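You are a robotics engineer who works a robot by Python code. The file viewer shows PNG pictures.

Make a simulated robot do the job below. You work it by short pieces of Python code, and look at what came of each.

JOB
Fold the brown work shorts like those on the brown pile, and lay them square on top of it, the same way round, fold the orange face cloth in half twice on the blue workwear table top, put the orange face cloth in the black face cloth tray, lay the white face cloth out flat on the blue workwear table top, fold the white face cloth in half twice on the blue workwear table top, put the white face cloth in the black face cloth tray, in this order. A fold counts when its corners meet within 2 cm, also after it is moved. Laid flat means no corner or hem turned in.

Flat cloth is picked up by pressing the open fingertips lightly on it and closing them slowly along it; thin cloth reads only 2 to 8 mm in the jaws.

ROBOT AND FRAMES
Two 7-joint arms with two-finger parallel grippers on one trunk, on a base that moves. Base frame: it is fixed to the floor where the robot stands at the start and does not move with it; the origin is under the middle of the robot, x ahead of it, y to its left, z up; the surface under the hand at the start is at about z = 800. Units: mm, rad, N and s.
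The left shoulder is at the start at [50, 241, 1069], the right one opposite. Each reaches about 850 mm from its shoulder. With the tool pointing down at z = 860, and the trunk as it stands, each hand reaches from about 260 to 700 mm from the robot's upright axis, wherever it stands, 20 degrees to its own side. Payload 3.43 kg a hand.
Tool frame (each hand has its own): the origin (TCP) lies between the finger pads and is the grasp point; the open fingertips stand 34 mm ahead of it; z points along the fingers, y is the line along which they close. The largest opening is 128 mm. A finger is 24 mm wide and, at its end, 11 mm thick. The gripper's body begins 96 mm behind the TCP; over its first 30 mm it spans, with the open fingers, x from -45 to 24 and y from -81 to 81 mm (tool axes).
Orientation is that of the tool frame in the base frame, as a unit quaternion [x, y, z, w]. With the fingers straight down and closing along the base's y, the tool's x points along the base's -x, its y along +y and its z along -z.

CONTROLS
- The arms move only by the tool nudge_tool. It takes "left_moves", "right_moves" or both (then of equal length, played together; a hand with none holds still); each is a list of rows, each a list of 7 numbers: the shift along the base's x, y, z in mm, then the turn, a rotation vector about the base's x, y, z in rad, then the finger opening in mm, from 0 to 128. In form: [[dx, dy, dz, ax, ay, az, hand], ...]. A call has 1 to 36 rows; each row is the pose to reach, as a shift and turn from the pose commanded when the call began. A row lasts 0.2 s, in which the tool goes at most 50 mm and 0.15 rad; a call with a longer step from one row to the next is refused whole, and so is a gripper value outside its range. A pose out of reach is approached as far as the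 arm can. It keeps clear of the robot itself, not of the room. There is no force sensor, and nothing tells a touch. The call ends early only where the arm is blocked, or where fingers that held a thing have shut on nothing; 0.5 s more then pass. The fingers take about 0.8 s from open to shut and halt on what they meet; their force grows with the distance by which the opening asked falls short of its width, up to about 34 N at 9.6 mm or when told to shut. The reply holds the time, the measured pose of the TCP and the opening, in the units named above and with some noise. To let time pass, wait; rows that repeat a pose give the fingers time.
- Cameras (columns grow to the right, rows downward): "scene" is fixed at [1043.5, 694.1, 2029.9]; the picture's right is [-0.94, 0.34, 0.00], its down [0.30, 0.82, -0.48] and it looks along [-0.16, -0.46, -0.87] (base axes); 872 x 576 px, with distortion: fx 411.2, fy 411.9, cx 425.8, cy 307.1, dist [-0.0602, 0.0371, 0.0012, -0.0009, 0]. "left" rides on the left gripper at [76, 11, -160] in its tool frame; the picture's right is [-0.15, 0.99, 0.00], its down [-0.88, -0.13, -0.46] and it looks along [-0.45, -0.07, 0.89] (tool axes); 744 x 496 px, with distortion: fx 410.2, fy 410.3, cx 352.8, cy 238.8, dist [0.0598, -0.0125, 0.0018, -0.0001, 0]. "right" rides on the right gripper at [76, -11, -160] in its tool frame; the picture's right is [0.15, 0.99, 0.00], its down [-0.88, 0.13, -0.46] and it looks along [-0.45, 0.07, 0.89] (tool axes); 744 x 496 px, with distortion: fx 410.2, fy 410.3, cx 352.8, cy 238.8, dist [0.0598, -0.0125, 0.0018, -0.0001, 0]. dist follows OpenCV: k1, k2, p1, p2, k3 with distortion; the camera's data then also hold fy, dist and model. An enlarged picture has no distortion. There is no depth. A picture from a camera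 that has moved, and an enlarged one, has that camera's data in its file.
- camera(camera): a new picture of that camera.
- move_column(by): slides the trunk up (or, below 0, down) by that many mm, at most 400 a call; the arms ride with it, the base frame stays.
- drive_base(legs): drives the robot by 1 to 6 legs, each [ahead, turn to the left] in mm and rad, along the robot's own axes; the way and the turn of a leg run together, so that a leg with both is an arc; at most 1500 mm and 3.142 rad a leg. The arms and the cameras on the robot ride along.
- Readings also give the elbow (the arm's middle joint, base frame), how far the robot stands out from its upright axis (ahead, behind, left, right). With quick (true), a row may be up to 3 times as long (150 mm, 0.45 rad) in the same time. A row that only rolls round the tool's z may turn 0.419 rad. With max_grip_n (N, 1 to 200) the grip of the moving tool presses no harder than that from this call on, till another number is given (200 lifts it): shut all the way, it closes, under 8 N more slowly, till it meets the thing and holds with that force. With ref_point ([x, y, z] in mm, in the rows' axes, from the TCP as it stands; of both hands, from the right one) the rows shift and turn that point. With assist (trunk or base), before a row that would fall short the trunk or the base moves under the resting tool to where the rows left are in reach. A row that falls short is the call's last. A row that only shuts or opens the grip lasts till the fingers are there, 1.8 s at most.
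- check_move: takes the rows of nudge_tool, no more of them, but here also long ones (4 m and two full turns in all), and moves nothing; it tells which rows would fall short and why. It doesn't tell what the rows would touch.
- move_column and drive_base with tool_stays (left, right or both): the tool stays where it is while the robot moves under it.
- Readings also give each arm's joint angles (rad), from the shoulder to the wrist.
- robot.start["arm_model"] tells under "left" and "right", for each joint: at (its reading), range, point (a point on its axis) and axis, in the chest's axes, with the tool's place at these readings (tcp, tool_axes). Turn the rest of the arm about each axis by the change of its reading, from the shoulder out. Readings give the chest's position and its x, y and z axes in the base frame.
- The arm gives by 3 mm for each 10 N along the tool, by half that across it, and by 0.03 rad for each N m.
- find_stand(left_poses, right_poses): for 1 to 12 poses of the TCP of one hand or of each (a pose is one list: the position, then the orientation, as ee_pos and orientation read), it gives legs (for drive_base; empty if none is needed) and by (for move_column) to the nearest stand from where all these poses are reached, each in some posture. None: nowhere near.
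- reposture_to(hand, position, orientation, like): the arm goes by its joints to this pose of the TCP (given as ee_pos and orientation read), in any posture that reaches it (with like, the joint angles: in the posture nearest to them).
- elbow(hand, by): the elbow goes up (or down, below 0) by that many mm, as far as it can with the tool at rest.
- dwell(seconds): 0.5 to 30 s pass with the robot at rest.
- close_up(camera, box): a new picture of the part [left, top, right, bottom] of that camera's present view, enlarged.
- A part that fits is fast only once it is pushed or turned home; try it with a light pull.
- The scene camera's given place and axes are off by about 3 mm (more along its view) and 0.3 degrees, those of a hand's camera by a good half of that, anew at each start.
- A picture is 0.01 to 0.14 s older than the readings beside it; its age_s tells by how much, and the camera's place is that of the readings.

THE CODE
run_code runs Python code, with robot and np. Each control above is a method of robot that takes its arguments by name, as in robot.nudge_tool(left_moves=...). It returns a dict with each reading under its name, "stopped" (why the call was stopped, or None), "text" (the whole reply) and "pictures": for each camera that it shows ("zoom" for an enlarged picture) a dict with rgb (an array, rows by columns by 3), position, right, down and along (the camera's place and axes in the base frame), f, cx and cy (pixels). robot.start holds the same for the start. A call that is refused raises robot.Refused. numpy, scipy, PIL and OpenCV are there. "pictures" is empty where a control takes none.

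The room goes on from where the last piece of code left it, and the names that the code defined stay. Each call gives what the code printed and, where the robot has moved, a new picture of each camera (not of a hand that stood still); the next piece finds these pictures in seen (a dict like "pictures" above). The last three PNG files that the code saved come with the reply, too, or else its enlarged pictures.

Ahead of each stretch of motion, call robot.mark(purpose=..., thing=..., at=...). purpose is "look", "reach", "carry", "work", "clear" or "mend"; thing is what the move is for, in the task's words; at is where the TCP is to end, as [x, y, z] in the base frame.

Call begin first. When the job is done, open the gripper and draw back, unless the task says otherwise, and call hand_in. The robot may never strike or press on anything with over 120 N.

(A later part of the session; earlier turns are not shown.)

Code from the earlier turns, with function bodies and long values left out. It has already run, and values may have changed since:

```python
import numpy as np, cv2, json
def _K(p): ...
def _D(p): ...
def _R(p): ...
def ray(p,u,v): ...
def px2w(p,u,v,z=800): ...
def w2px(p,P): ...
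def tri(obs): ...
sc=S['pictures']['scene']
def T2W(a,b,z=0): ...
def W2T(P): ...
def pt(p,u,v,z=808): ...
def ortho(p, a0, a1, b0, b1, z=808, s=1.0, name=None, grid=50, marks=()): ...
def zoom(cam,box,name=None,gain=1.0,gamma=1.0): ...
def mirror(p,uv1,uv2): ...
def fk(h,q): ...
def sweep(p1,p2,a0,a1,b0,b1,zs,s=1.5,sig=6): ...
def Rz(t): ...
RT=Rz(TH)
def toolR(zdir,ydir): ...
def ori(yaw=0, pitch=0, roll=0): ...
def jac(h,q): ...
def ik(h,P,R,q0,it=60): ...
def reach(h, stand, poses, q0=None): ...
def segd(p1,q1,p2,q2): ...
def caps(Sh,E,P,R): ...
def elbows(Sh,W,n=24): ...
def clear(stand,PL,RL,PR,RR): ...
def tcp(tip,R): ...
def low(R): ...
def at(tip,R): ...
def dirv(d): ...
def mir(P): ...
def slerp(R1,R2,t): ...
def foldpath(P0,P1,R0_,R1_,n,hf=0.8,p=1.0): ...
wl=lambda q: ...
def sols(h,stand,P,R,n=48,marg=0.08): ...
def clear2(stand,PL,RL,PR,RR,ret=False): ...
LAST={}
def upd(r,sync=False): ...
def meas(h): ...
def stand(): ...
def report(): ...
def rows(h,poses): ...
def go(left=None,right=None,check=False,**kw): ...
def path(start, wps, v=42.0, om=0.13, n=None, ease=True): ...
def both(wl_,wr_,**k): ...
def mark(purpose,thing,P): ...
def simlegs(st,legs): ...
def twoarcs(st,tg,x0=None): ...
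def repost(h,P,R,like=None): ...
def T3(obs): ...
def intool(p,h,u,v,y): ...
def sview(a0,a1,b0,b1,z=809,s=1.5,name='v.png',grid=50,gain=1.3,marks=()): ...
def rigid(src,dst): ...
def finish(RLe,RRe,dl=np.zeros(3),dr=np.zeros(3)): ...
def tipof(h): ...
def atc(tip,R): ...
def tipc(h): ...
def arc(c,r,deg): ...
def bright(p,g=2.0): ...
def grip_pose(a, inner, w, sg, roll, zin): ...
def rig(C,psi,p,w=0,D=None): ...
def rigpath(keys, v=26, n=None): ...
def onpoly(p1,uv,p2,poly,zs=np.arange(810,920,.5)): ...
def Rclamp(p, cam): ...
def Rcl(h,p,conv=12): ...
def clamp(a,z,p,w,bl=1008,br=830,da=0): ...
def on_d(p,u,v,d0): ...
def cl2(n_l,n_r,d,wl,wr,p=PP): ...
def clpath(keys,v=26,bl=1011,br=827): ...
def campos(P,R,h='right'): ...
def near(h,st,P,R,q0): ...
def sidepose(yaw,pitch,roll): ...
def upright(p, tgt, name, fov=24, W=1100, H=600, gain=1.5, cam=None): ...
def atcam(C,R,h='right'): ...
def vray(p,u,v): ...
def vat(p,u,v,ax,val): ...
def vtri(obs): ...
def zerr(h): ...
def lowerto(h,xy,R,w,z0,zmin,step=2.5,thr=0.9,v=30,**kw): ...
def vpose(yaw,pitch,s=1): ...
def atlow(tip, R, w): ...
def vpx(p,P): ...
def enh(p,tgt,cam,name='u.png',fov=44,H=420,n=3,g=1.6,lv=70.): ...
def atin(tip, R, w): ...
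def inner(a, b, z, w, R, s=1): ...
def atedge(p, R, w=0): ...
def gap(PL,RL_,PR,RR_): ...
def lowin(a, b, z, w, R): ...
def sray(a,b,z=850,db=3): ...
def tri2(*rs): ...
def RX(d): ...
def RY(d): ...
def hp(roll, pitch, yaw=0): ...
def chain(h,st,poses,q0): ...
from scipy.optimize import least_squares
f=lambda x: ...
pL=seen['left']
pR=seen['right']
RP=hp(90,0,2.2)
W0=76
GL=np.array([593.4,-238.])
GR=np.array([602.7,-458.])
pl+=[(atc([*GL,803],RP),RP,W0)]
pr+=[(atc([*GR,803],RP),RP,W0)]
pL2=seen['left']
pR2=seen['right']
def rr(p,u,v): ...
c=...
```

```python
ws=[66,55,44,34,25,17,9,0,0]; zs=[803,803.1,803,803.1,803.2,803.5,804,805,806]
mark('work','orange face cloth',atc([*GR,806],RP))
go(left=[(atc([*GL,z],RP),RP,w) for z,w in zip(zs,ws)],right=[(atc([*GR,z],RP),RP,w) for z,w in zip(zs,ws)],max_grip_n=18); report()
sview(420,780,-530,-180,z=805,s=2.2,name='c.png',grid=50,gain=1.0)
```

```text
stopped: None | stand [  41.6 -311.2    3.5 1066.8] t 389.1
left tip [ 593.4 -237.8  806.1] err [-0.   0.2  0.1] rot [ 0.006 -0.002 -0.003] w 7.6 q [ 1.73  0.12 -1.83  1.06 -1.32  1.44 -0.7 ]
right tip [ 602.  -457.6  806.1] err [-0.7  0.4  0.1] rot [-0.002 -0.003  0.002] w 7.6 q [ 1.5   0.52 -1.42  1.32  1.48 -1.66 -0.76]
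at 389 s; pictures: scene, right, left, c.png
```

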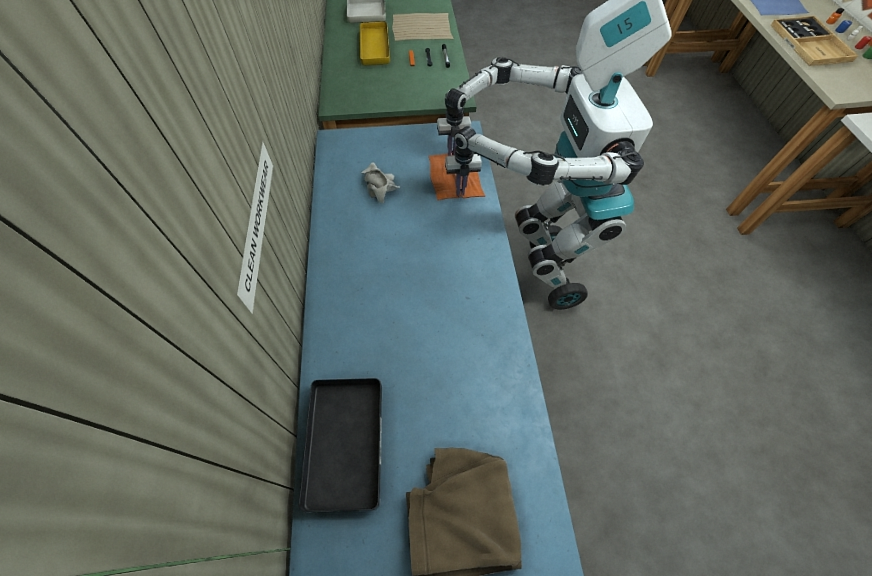

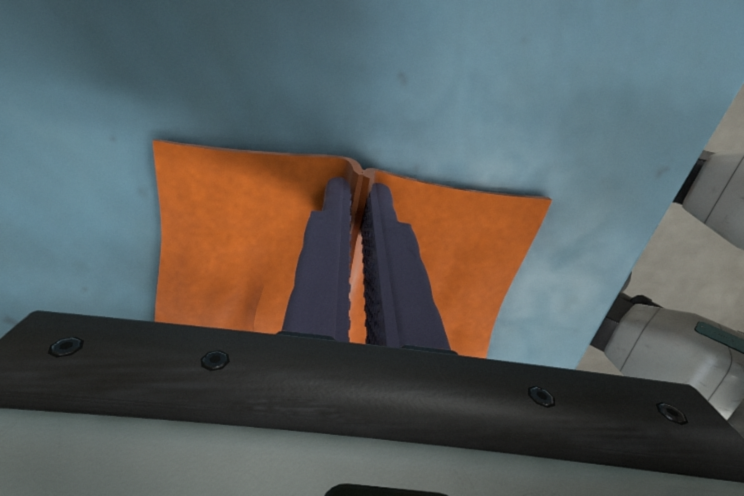

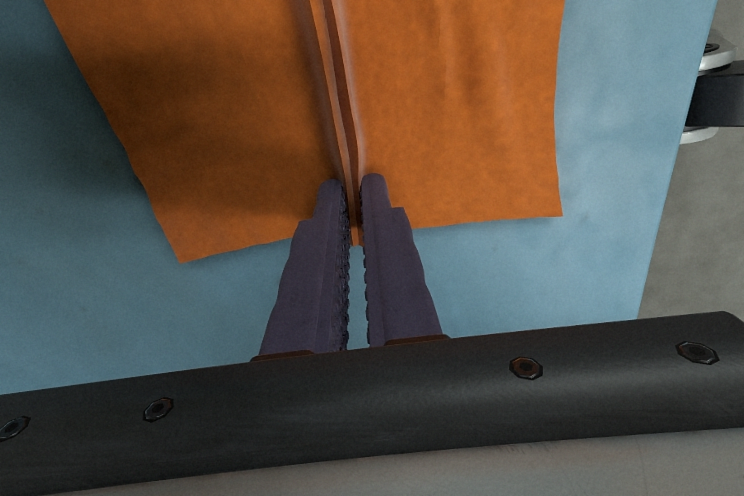

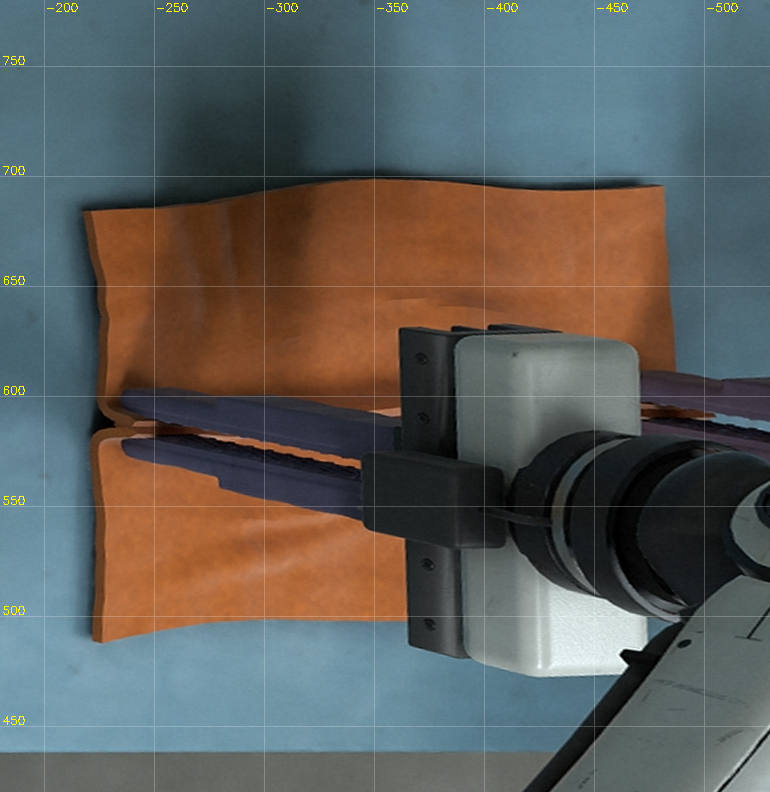

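```python
def two(da,z,pitch,w=0,db=0,yaw=2.2):
    R=hp(90,pitch,yaw); d=Rz(np.radians(yaw))@np.array([da,db,0.])
    return (atc(np.r_[GL,z]+d,R),R,w),(atc(np.r_[GR,z]+d,R),R,w)
K=[two(3,850,0),two(25,908,8)]
pl,pr=both([k[0] for k in K],[k[1] for k in K],v=26)
mark('work','orange face cloth',pr[-1][0])
print(robot.check_move(left_moves=rows('left',pl),right_moves=rows('right',pr))['text'][:300])
go(left=pl,right=pr); report()
v=upright(sc,np.array([610,-240,860.]),'u1.png',fov=9,W=1000,H=700,gain=1.1,cam='scene')
```

```text
every row is in reach
stopped: None | stand [  41.6 -311.2    3.5 1065.9] t 390.7
left tip [ 618.  -237.2  908.1] err [-0.4 -0.2  0.1] rot [ 0.    -0.001  0.002] w 7.6 q [ 1.89  0.14 -1.77  1.07 -1.33  1.51 -0.68]
right tip [ 627.7 -456.6  908.3] err [0.  0.4 0.3] rot [-0.003 -0.002 -0.001] w 7.6 q [ 1.67  0.51 -1.38  1.31  1.49 -1.74 -0.76]
at 391 s; pictures: scene, right, left, u1.png
```

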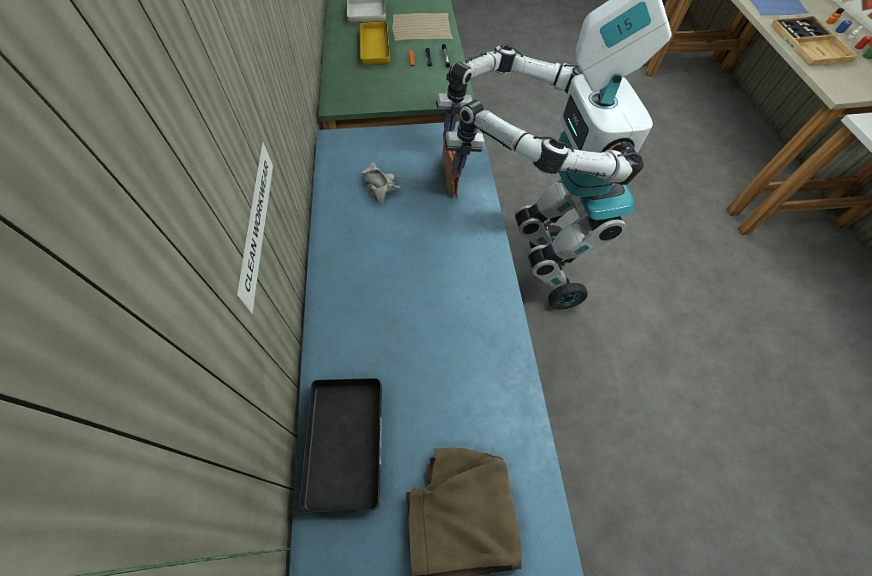

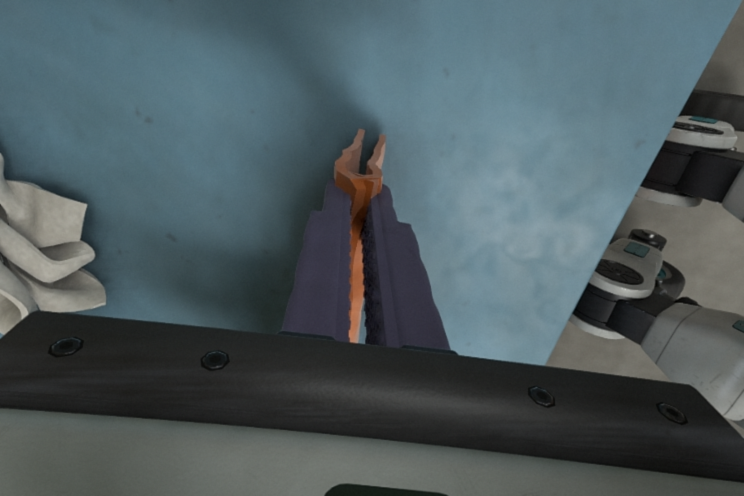

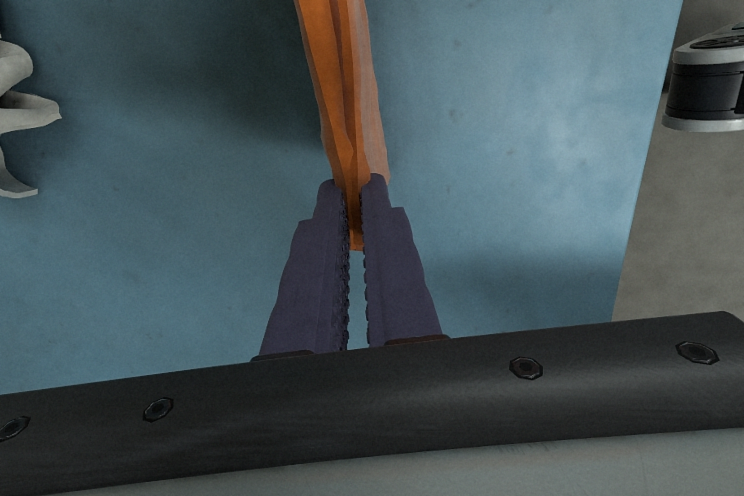

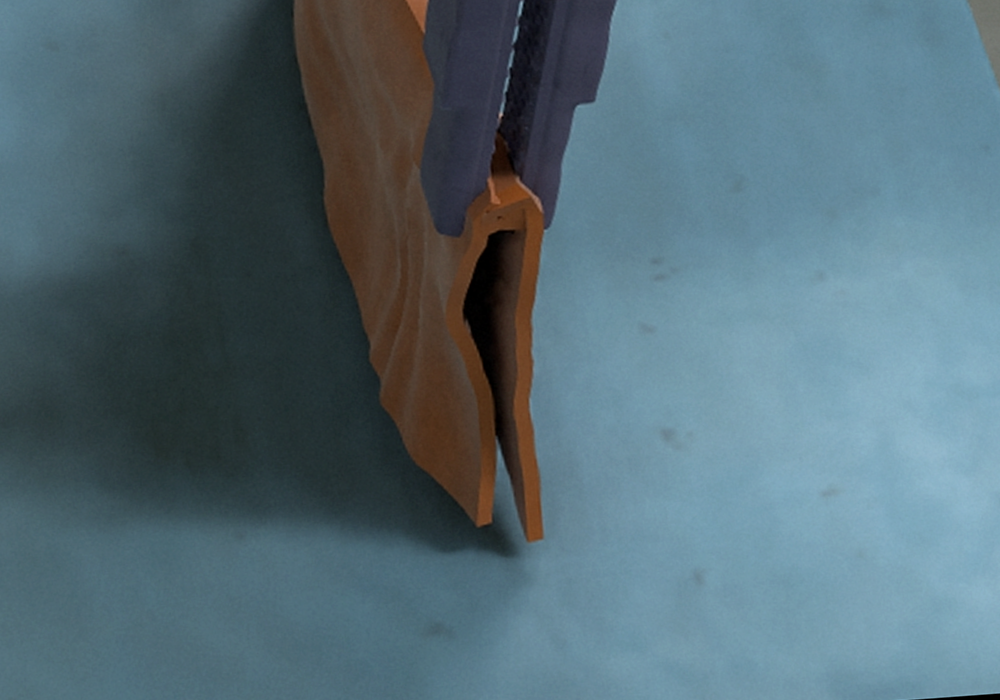

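```python
zoom('right',[300,110,420,260],'a.png',gain=1.6)
zoom('left',[290,100,420,270],'b.png',gain=1.8)
o,d=rr(seen['left'],356,250); t=(-217-o[1])/d[1]; print(o+t*d)
print(vat(v,483,526,1,-216),vat(v,536,541,1,-221))
```

```text
[ 616.05230017 -217.          924.65790612]
[ 619.  -216.   819.4] [ 603.7 -221.   805.7]
at 393 s; pictures: a.png, b.png
```

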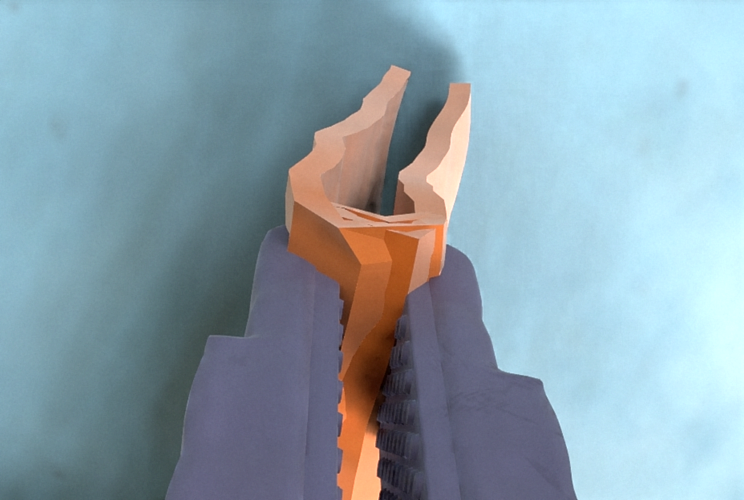

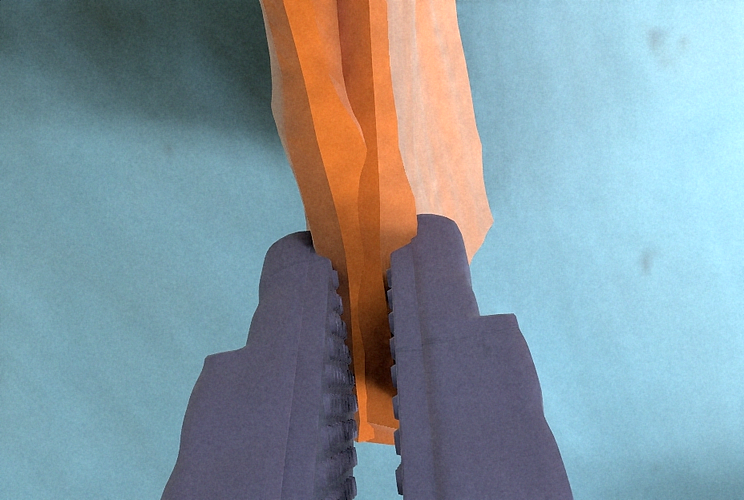

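```python
K=[two(0,896,14),two(-30,876,22),two(-62,842,34),two(-88,813,42)]
pl,pr=both([k[0] for k in K],[k[1] for k in K],v=24)
mark('work','orange face cloth',pr[-1][0])
print(len(pl),robot.check_move(left_moves=rows('left',pl),right_moves=rows('right',pr))['text'][:300])
go(left=pl,right=pr); report()
v=upright(sc,np.array([560,-260,815.]),'u1.png',fov=9,W=1000,H=700,gain=1.1,cam='scene')
```

```text
9 every row is in reach
stopped: None | stand [  41.6 -311.2    3.5 1066.4] t 395.5
left tip [ 506.2 -240.6  813.4] err [0.7 0.8 0.4] rot [-0.001  0.002 -0.003] w 7.3 q [ 1.94  0.25 -2.09  2.19 -2.23  1.32  0.53]
right tip [ 514.2 -461.   812.9] err [-0.6  0.4 -0.1] rot [-0.002 -0.003 -0.004] w 7.3 q [ 1.36  0.9  -1.58  2.43  0.62 -1.54 -0.  ]
at 396 s; pictures: scene, right, left, u1.png
```

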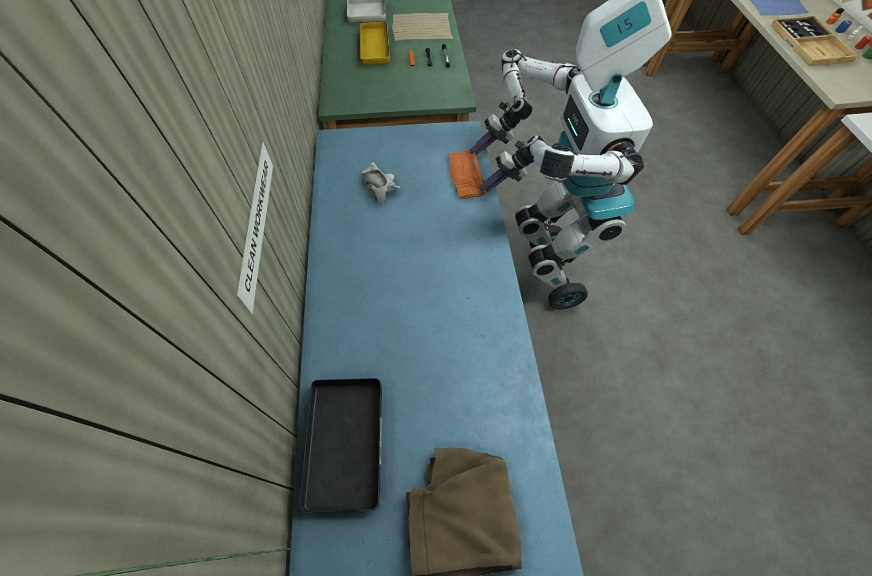

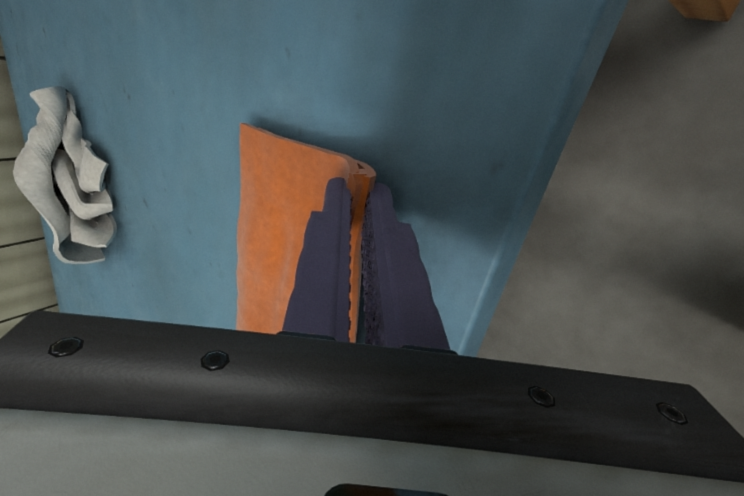

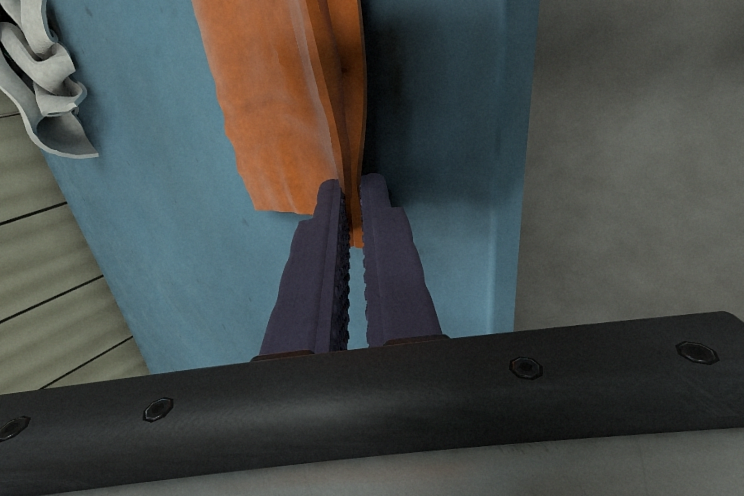

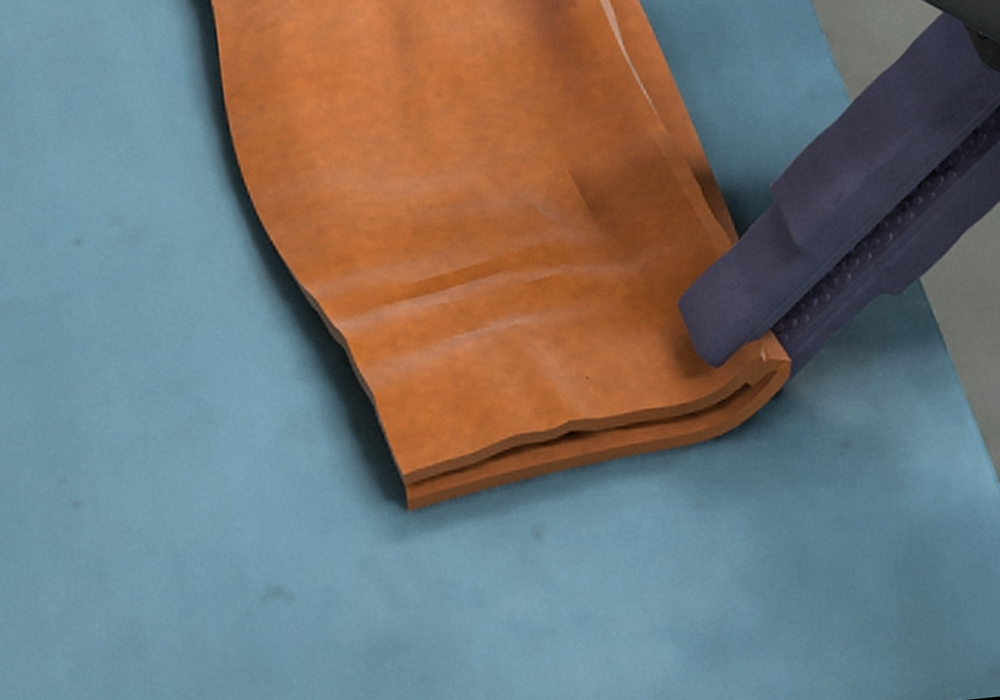

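```python
pts=[(408,484),(520,440),(600,418),(690,403),(730,375),(772,340)]
P=np.array([vat(v,u,w,1,-226) for u,w in pts]); print(P, np.linalg.norm(np.diff(P,axis=0),axis=1).sum())
pts=[(408,500),(560,462),(710,432),(760,402),(787,365)]
P=np.array([vat(v,u,w,1,-226) for u,w in pts]); print(P, np.linalg.norm(np.diff(P,axis=0),axis=1).sum())
zoom('right',[310,135,400,215],'a.png',gain=1.7)
v2=upright(sc,np.array([505,-226,818.]),'u2.png',fov=3,W=900,H=600,gain=1.5,cam='scene')
sview(420,780,-530,-180,z=810,s=2.2,name='c.png',grid=50,gain=1.0)
```

```text
[[ 592.9 -226.   804.2]
 [ 562.1 -226.   814.3]
 [ 540.1 -226.   817.8]
 [ 515.2 -226.   818.1]
 [ 504.3 -226.   826.3]
 [ 493.  -226.   837.1]] 108.8632817193799
[[ 593.  -226.   798.1]
 [ 551.  -226.   803.3]
 [ 509.4 -226.   805.7]
 [ 495.6 -226.   814.2]
 [ 488.5 -226.   826.7]] 114.57324189169651
at 396 s; pictures: a.png, u2.png, c.png
```

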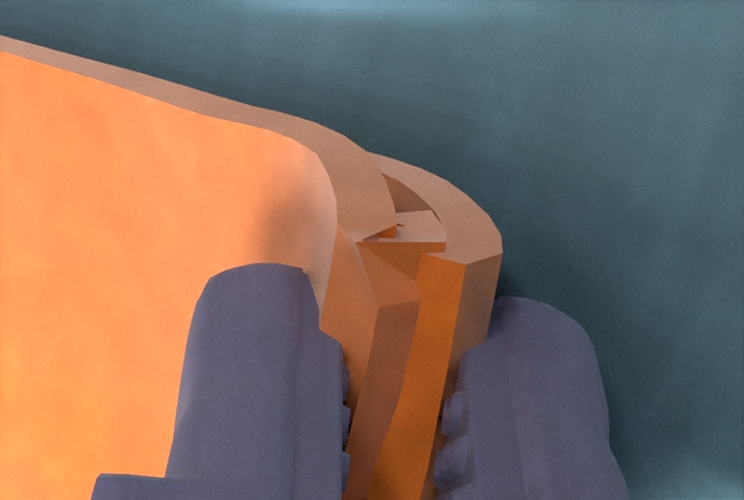

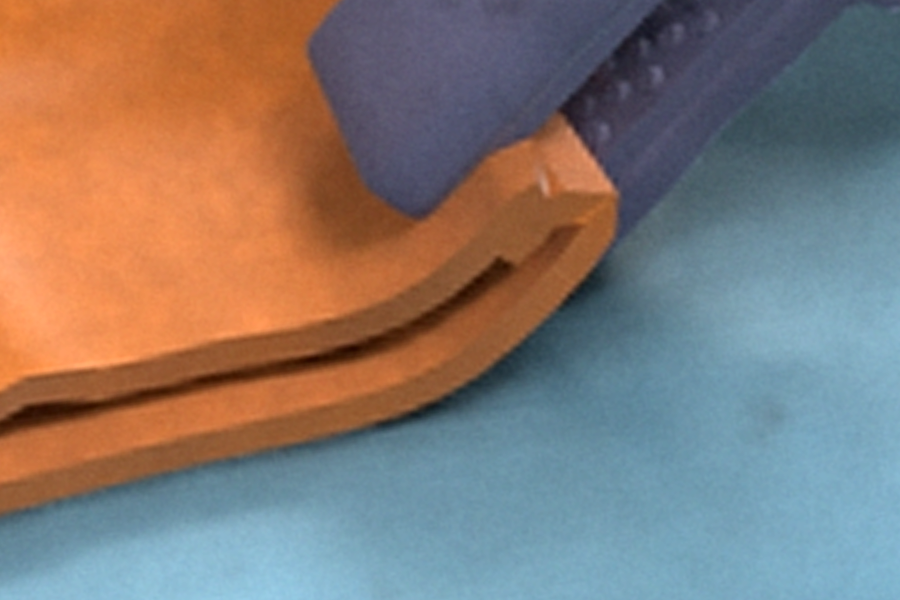

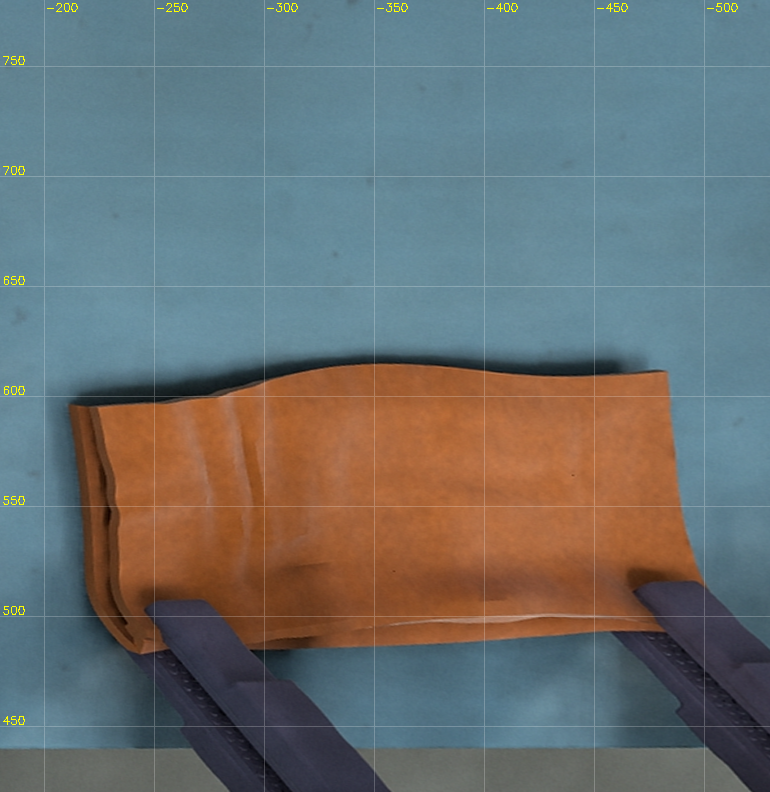

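```python
K=[two(-90,819,42,w=22),two(-99,822,41,w=30),two(-118,838,38,w=36),two(-122,868,28,w=36)]
pl=[K[0][0],K[0][0]]+path(K[0][0],[k[0] for k in K[1:]],v=18); pr=[K[0][1],K[0][1]]+path(K[0][1],[k[1] for k in K[1:]],v=18)
mark('clear','orange face cloth',pr[-1][0])
print(len(pl),len(pr),robot.check_move(left_moves=rows('left',pl),right_moves=rows('right',pr))['text'][:300])
go(left=pl,right=pr,max_grip_n=200); report()
v=upright(sc,np.array([545,-260,815.]),'u1.png',fov=8,W=1000,H=700,gain=1.2,cam='scene')
zoom('right',[200,60,420,240],'a.png',gain=1.7)
zoom('left',[200,30,420,240],'b.png',gain=1.7)
```

```text
7 7 every row is in reach
stopped: None | stand [  41.6 -311.2    3.5 1069.6] t 397.9
left tip [ 472.2 -242.6  868.2] err [0.8 0.1 0.2] rot [-0.002  0.001  0.001] w 36.3 q [ 2.05  0.35 -1.88  2.14 -1.76  1.3   0.22]
right tip [ 480.8 -462.4  867.9] err [ 0.   0.2 -0.1] rot [-0.001 -0.002 -0.   ] w 34.4 q [ 1.54  0.89 -1.39  2.37  1.18 -1.65 -0.12]
at 398 s; pictures: scene, right, left, u1.png, a.png, b.png
```

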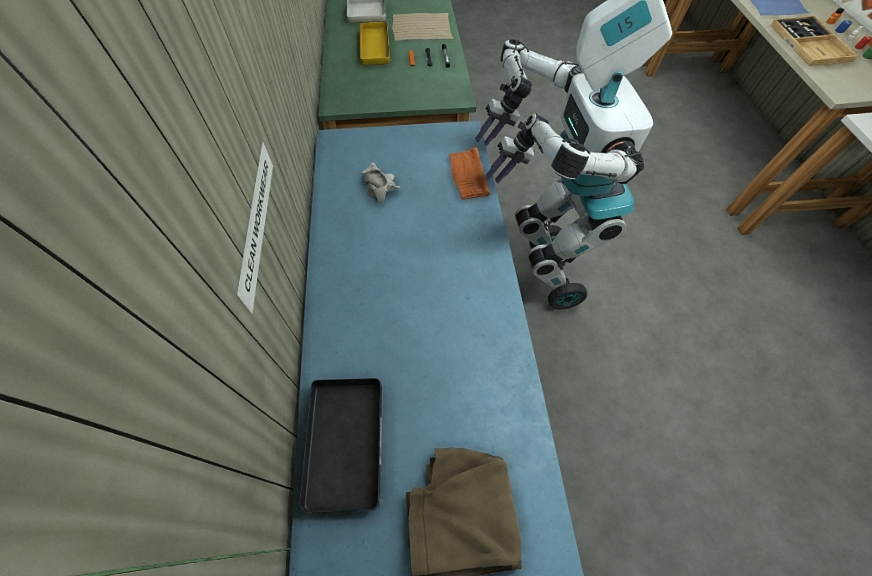

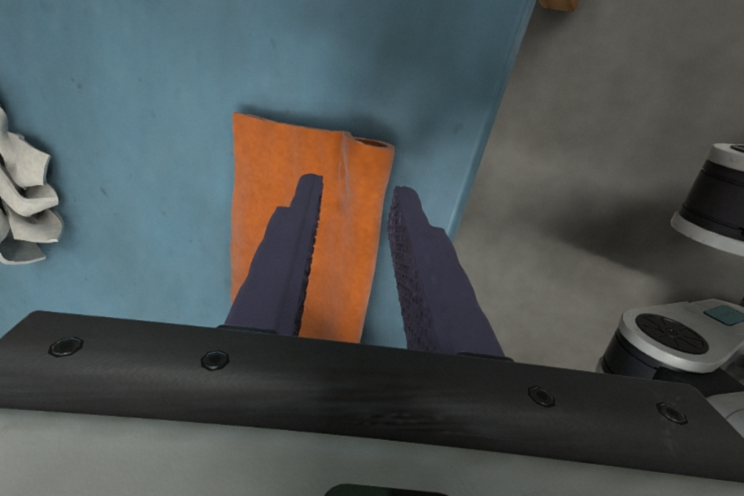

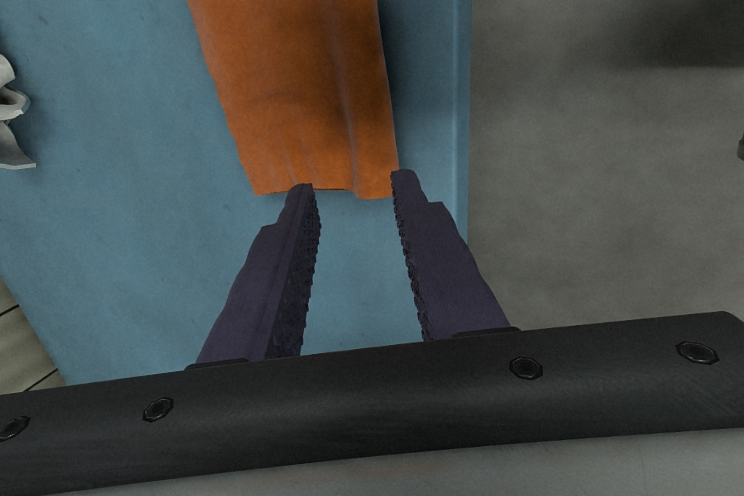

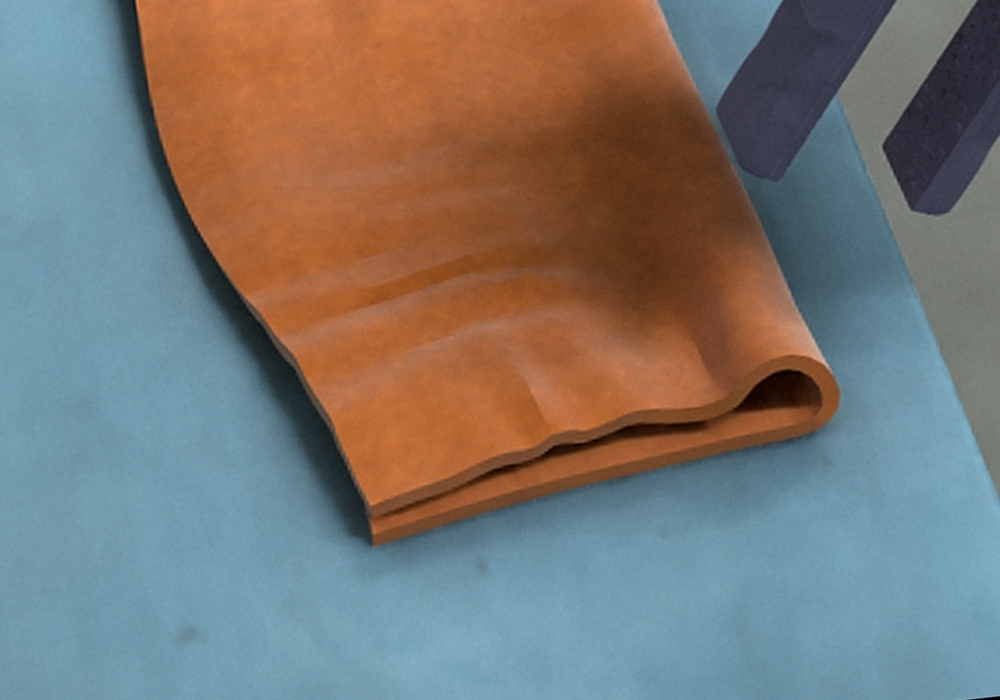

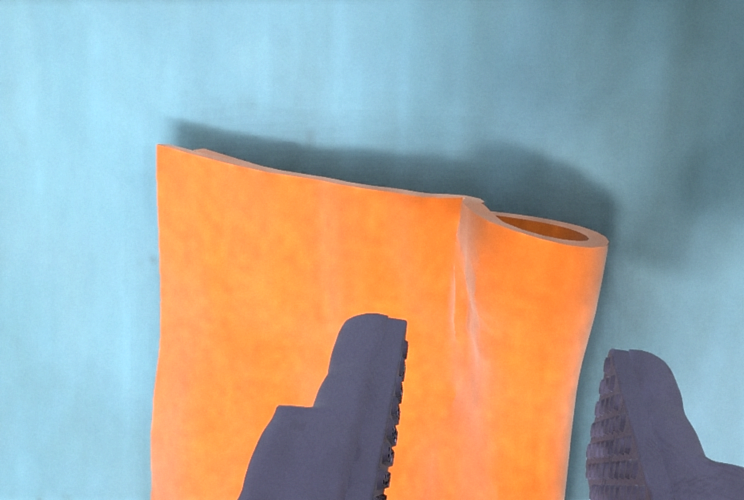

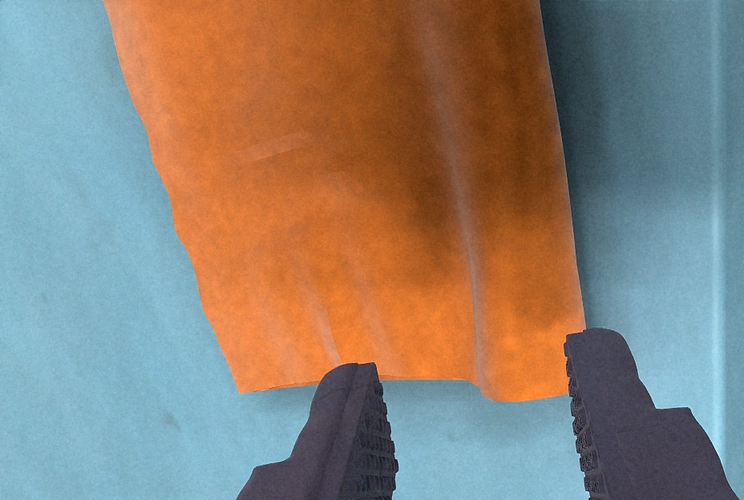

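```python
zo=sview(420,660,-530,-180,z=810,s=3,name='c.png',grid=50,gain=1.1)
pR=seen['right']; pL=seen['left']
zr=robot.close_up(camera='right',box=[200,70,420,200])['pictures']['zoom']
vr=upright(zr,np.array([530,-478,808.]),'a.png',fov=36,W=1100,H=500,gain=1.6)
print('R top corner',pt(zr,*w2px(zr,[T2W(0,0,0)])[0]*0,810) if False else '')
for nm,(u,w),zz in [('R top',(233,112.8),810),('R crease',(394.5,147),815)]: print(nm,pt(pR,u,w,zz))
for nm,(u,w),zz in [('L top',(256,194),810),('L crease',(391,197),815)]: print(nm,pt(pL,u,w,zz))
for nm,(u,w) in [('top',(371,505)),('bot',(373,545)),('apex',(839,395)),('loop top',(795,355)),('loop bottom',(800,437))]: print(nm,vat(v,u,w,1,-222))
```

```text
R top corner 
R top [ 611.9 -465.9  810. ]
R crease [ 484.3 -479.7  815. ]
L top [ 592.7 -210.5  810. ]
L crease [ 475.3 -221.3  815. ]
top [ 585.5 -222.   808.8]
bot [ 585.2 -222.   795. ]
apex [ 470.5 -222.   819.4]
loop top [ 481.9 -222.   835.5]
loop bottom [ 479.8 -222.   807.3]
at 398 s; pictures: c.png, a.png
```

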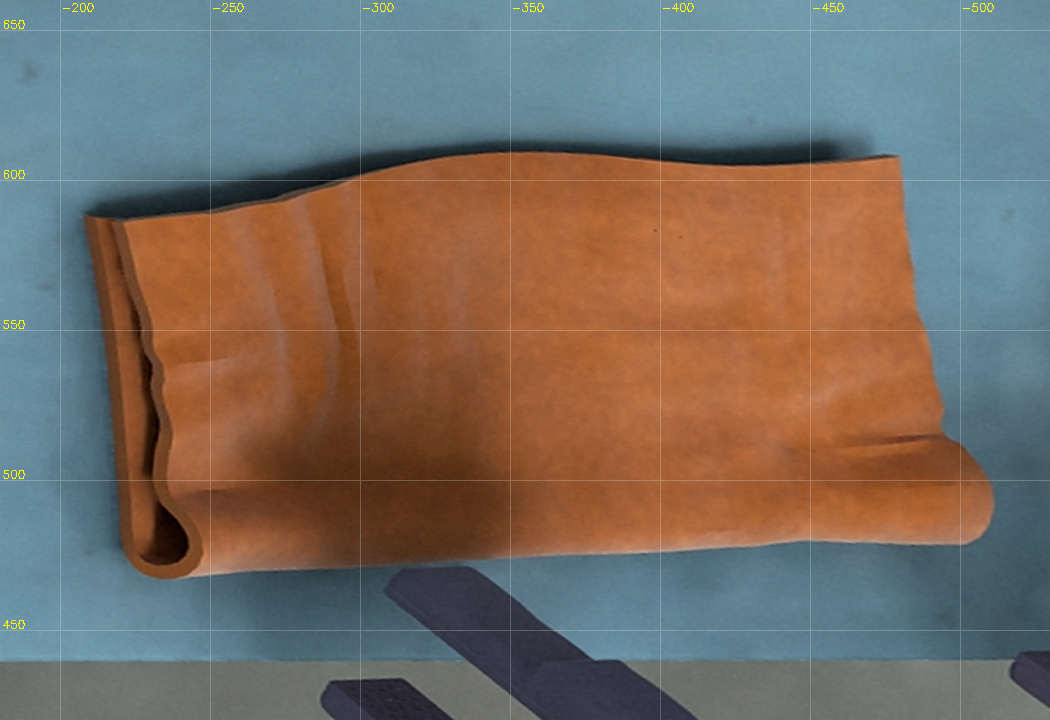

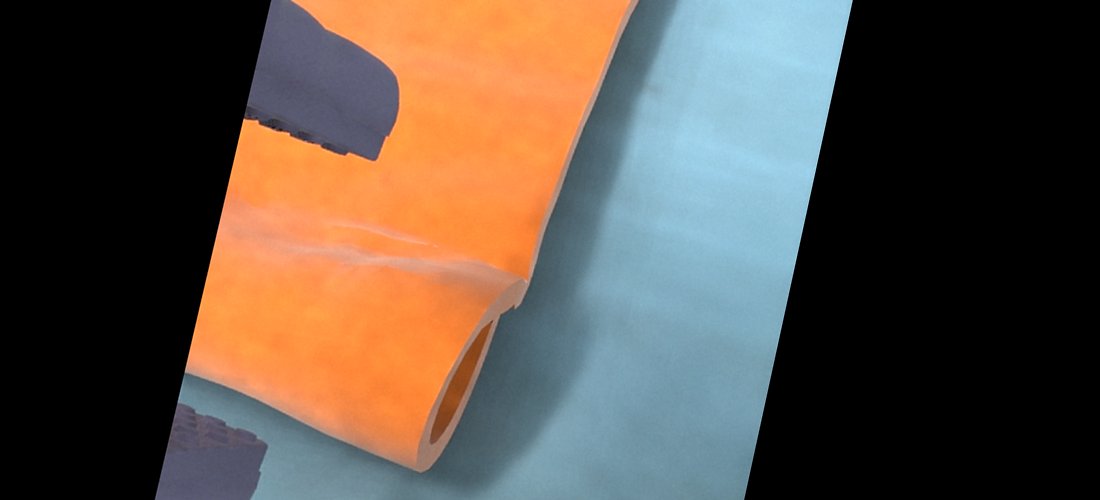

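```python
def f2R(far,tilt,sp,yaw=3):
    # closing along b; camera away from the other hand; sp = splay; tilt>0: wrist leans to +b
    return Rz(np.radians(yaw))@RX(-tilt)@RY(sp if far else -sp)@ori(180 if far else 0,0)
print(f2R(True,30,8)[:,2].round(2),f2R(False,30,8)[:,2].round(2))
keys=[((590,-445,805),(508,-452,805),0),((580,-350,925),(498,-355,925),12),((571,-247,825),(491,-253,825),30)]
res=[]
for a_ in (130,180,230):
  for b_,hd in [(-330,0),(-290,0),(-250,-10),(-200,-20),(-150,-25),(-100,-35),(-50,-40),(0,-45)]:
    for leftfar in (True,False):
        st=[a_,b_,hd,1069]; m=[]
        for F,N,t in keys:
            RF,RN=f2R(True,t,9),f2R(False,t,9); PF,PN=atc(F,RF),atc(N,RN)
            m.append(clear2(st,PF,RF,PN,RN) if leftfar else clear2(st,PN,RN,PF,RF))
        res.append((round(min(m)),st,leftfar,np.round(m)))
for r_ in sorted(res,key=lambda x:-x[0])[:16]: print(r_)
print(gap(PF,RF,PN,RN))
```

```text
[-0.11 -0.5  -0.86] [ 0.16 -0.49 -0.86]
(41, [180, -150, -25, 1069], True, array([44., 43., 41.]))
(41, [180, -100, -35, 1069], True, array([44., 43., 41.]))
(41, [180, -50, -40, 1069], True, array([44., 43., 41.]))
(41, [230, -50, -40, 1069], True, array([44., 43., 41.]))
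(26, [230, -100, -35, 1069], True, array([44., 43., 26.]))
(6, [230, -150, -25, 1069], True, array([44., 43.,  6.]))
(-900, [130, -290, 0, 1069], True, array([-900.,   43.,   41.]))
(-900, [130, -250, -10, 1069], False, array([   7.,   19., -900.]))
(-900, [130, -200, -20, 1069], False, array([ -22.,   -5., -900.]))
(-900, [130, -150, -25, 1069], True, array([-900.,   43.,   41.]))
(-900, [130, -150, -25, 1069], False, array([ -43.,  -24., -900.]))
(-900, [130, -100, -35, 1069], True, array([-900.,   43.,   41.]))
(-900, [130, -50, -40, 1069], True, array([-900.,   43.,   41.]))
(-900, [130, 0, -45, 1069], True, array([-900.,   43.,   41.]))
(-900, [180, -330, 0, 1069], False, array([  44.,   43., -900.]))
(-900, [180, -290, 0, 1069], False, array([  44.,   43., -900.]))
32.03627259279304
at 398 s; pictures: none, as the robot has not moved
```

```python
S2=[185,-90,-35,1069]
keys=[((590,-445,900),(508,-452,900),0),((590,-445,805),(508,-452,805),0),((580,-350,925),(498,-355,925),12),((571,-247,825),(491,-253,825),32)]
chain('left',S2,[(str(t),atc(F,f2R(True,t,10)),f2R(True,t,10)) for F,N,t in keys]+[('spine',atc([535,-340,805],hp(270,25,93)),hp(270,25,93))],np.array(LAST['left_joint angles']))
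chain('right',S2,[(str(t),atc(N,f2R(False,t,10)),f2R(False,t,10)) for F,N,t in keys],np.array(LAST['right_joint angles']))
st=stand()
def rel(P,R,Sfrom,Sto):
    d=Rz(np.radians(Sto[2]-Sfrom[2])); return d@(np.array(P)-[Sfrom[0],Sfrom[1],0])+[Sto[0],Sto[1],0], d@R
F,N,_=keys[0]; RF,RN=f2R(True,0,10),f2R(False,0,10)
PL,RL=rel(atc(F,RF),RF,S2,st); PR,RR=rel(atc(N,RN),RN,S2,st); print(PL,PR)
pl,pr=both([(PL,RL,44)],[(PR,RR,44)],v=45,om=.145)
print(len(pl),robot.check_move(left_moves=rows('left',pl),right_moves=rows('right',pr))['text'][:400], [round(gap(a[0],a[1],b[0],b[1])) for a,b in zip(pl,pr)])
f=lambda x:simlegs(st,[(x[1],x[0]),(x[1],np.radians(S2[2]-st[2])-x[0])])[-1,:2]-S2[:2]
x=least_squares(f,[1.8,160]).x; print(x); tr=simlegs(st,[(x[1],x[0]),(x[1],np.radians(S2[2]-st[2])-x[0])]); print(tr[::4].round(0))
```

```text
left 0 [ 1.81 -0.19 -1.74  0.58 -1.1   1.68  1.44] elbow [ 559. -154. 1136.] wrist [ 452. -353. 1166.]
left 0 [ 1.66 -0.15 -1.81  0.68 -1.14  1.5   1.46] elbow [ 574. -149. 1092.] wrist [ 452. -353. 1071.]
left 12 [ 1.88  0.41 -1.63  1.53 -1.16  1.41  1.76] elbow [ 653.    6. 1157.] wrist [ 439. -202. 1185.]
left 32 [ 1.65  1.05 -1.73  2.22 -1.55  0.89  1.77] elbow [ 653.  192. 1080.] wrist [ 425.  -14. 1050.]
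left spine [ 1.59 -0.18 -1.68  0.94 -1.39  1.91 -1.35] elbow [ 568. -155. 1073.] wrist [ 356. -364. 1050.]
right 0 [ 1.62  0.61 -1.32  1.8   1.58 -1.68  0.53] elbow [ 211. -601. 1086.] wrist [ 276. -364. 1166.]
right 0 [ 1.49  0.65 -1.46  1.85  1.43 -1.5   0.54] elbow [ 202. -604. 1050.] wrist [ 276. -364. 1071.]
right 12 [ 1.74  0.31 -1.35  1.94  1.55 -1.84  0.92] elbow [ 287. -548. 1123.] wrist [ 263. -212. 1185.]
right 32 [ 1.59 -0.24 -1.64  1.83  1.28 -2.01  1.3 ] elbow [ 384. -410. 1073.] wrist [ 252.  -25. 1050.]
[ 583.9708626  -332.99533387  933.4834636 ] [ 515.31087006 -397.34405912  933.4834636 ]
19 every row is in reach [94, 82, 73, 64, 53, 38, 27, 20, 15, 11, 12, 14, 12, 14, 11, 13, 20, 30, 39]
[  2.17826078 177.17868201]
[[  50. -310.   10.]
 [  83. -297.   35.]
 [ 107. -271.   60.]
 [ 118. -238.   85.]
 [ 113. -203.  110.]
 [  96. -172.  120.]
 [  87. -138.   87.]
 [  98. -105.   55.]
 [ 126.  -83.   22.]
 [ 161.  -80.  -11.]]
at 398 s; pictures: scene
```

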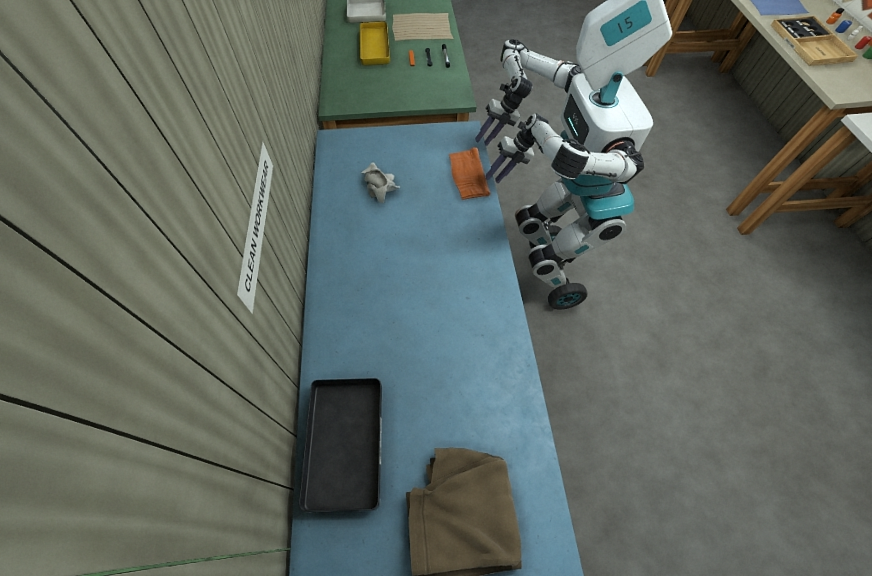

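```python
S2=[190,-105,-35,1069]
F=(592,-425,905); N=(440,-452,905)
RF,RN=f2R(True,0,8),f2R(False,0,10)
PL,RL=rel(atc(F,RF),RF,S2,st); PR,RR=rel(atc(N,RN),RN,S2,st)
pl,pr=both([(PL,RL,44)],[(PR,RR,44)],v=45,om=.145)
g=[round(gap(a[0],a[1],b[0],b[1])) for a,b in zip(pl,pr)]
print(len(pl),robot.check_move(left_moves=rows('left',pl),right_moves=rows('right',pr))['text'][:400], g)
d=np.array(S2[:2])-st[:2]; h=np.arctan2(d[1],d[0]); 
f=lambda x:simlegs(st,[(25,x[0]),(x[1],0),(25,np.radians(S2[2]-st[2])-x[0])])[-1,:2]-S2[:2]
x=least_squares(f,[.9,220]).x; legs=[[25.,float(x[0])],[float(x[1]),0.],[25.,float(np.radians(S2[2]-st[2])-x[0])]]; print(legs, simlegs(st,legs)[[19,39,49,59]].round(0))
if min(g)>35:
    mark('reach','orange face cloth',atc((508,-452,905),RN))
    go(left=pl,right=pr)
    r=robot.drive_base(legs=legs); upd(r,True); print(r['stopped']); report()
```

```text
19 every row is in reach [96, 87, 80, 75, 68, 55, 46, 42, 42, 40, 36, 36, 41, 49, 58, 69, 81, 93, 105]
[[25.0, 0.9959410030481797], [216.5202098140386, 0.0], [25.0, -1.6678927650659965]] [[  62. -298.   61.]
 [ 168. -110.   61.]
 [ 178. -103.   13.]
 [ 190. -105.  -35.]]
None
stopped: None | stand [ 184.3 -111.9  -36.7 1066. ] t 410.9
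left tip [ 592.9 -442.8  903.8] err [0. 0. 0.] rot [0. 0. 0.] w 42.4 q [ 1.88 -0.02 -1.78  0.91 -1.06  1.6   1.57]
right tip [ 416.2 -466.2  902.9] err [0. 0. 0.] rot [0. 0. 0.] w 43.5 q [ 1.58  0.76 -1.22  2.08  1.65 -1.74  0.65]
at 411 s; pictures: scene, right, left
```

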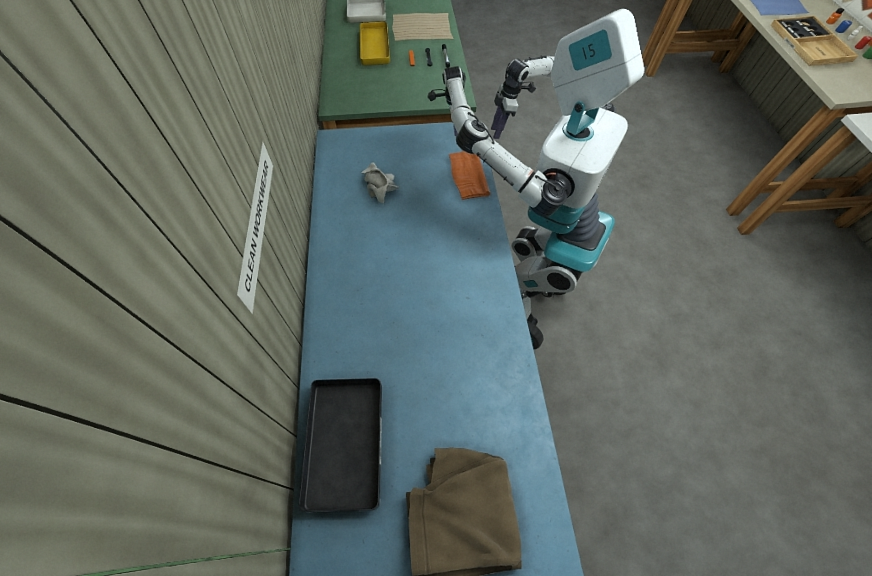

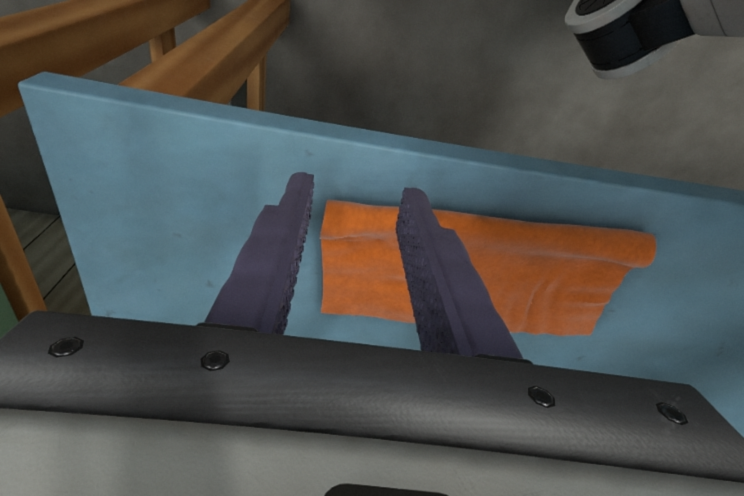

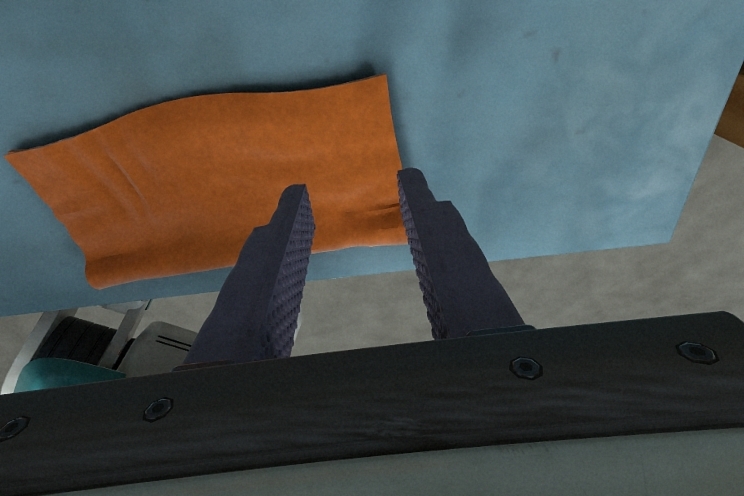

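```python
CO={'left':5.5,'right':-4.5}
def fx(p,h):
    q=dict(p); q['position']=np.array(p['position'],float)+CO[h]*np.array(p['along']); return q
def hv(h,a0,a1,b0,b1,z=810,s=3,name='a.png',gain=1.4,grid=50):
    p=robot.camera(camera=h)['pictures'][h]
    uv=w2px(p,[T2W(a,b,z) for a in (a0,a1) for b in (b0,b1)])
    box=[max(0,uv[:,0].min()-2),max(0,uv[:,1].min()-2),min(744,uv[:,0].max()+2),min(496,uv[:,1].max()+2)]
    zz=fx(zoom(h,box),h); z0=dict(zz); zz['rgb']=np.clip(zz['rgb']*gain,0,255).astype(np.uint8)
    ortho(zz,a0,a1,b0,b1,z=z,s=s,name=name,grid=grid); return z0
hv('left',430,650,-510,-180,name='a.png'); hv('right',430,650,-510,-180,name='b.png')
pL=fx(seen['left'],'left'); pR=fx(seen['right'],'right')
print('R open',tri2(rr(pL,386.5,75),rr(pR,321.5,313)))
print('L open',tri2(rr(pL,5,155.5),rr(pR,591,335)))
```

```text
R open (array([ 613.1, -467.9,  815.3]), [2.1, 2.1])
L open (array([ 589.3, -209.4,  813.1]), [2.1, 2.1])
at 411 s; pictures: a.png, b.png
```

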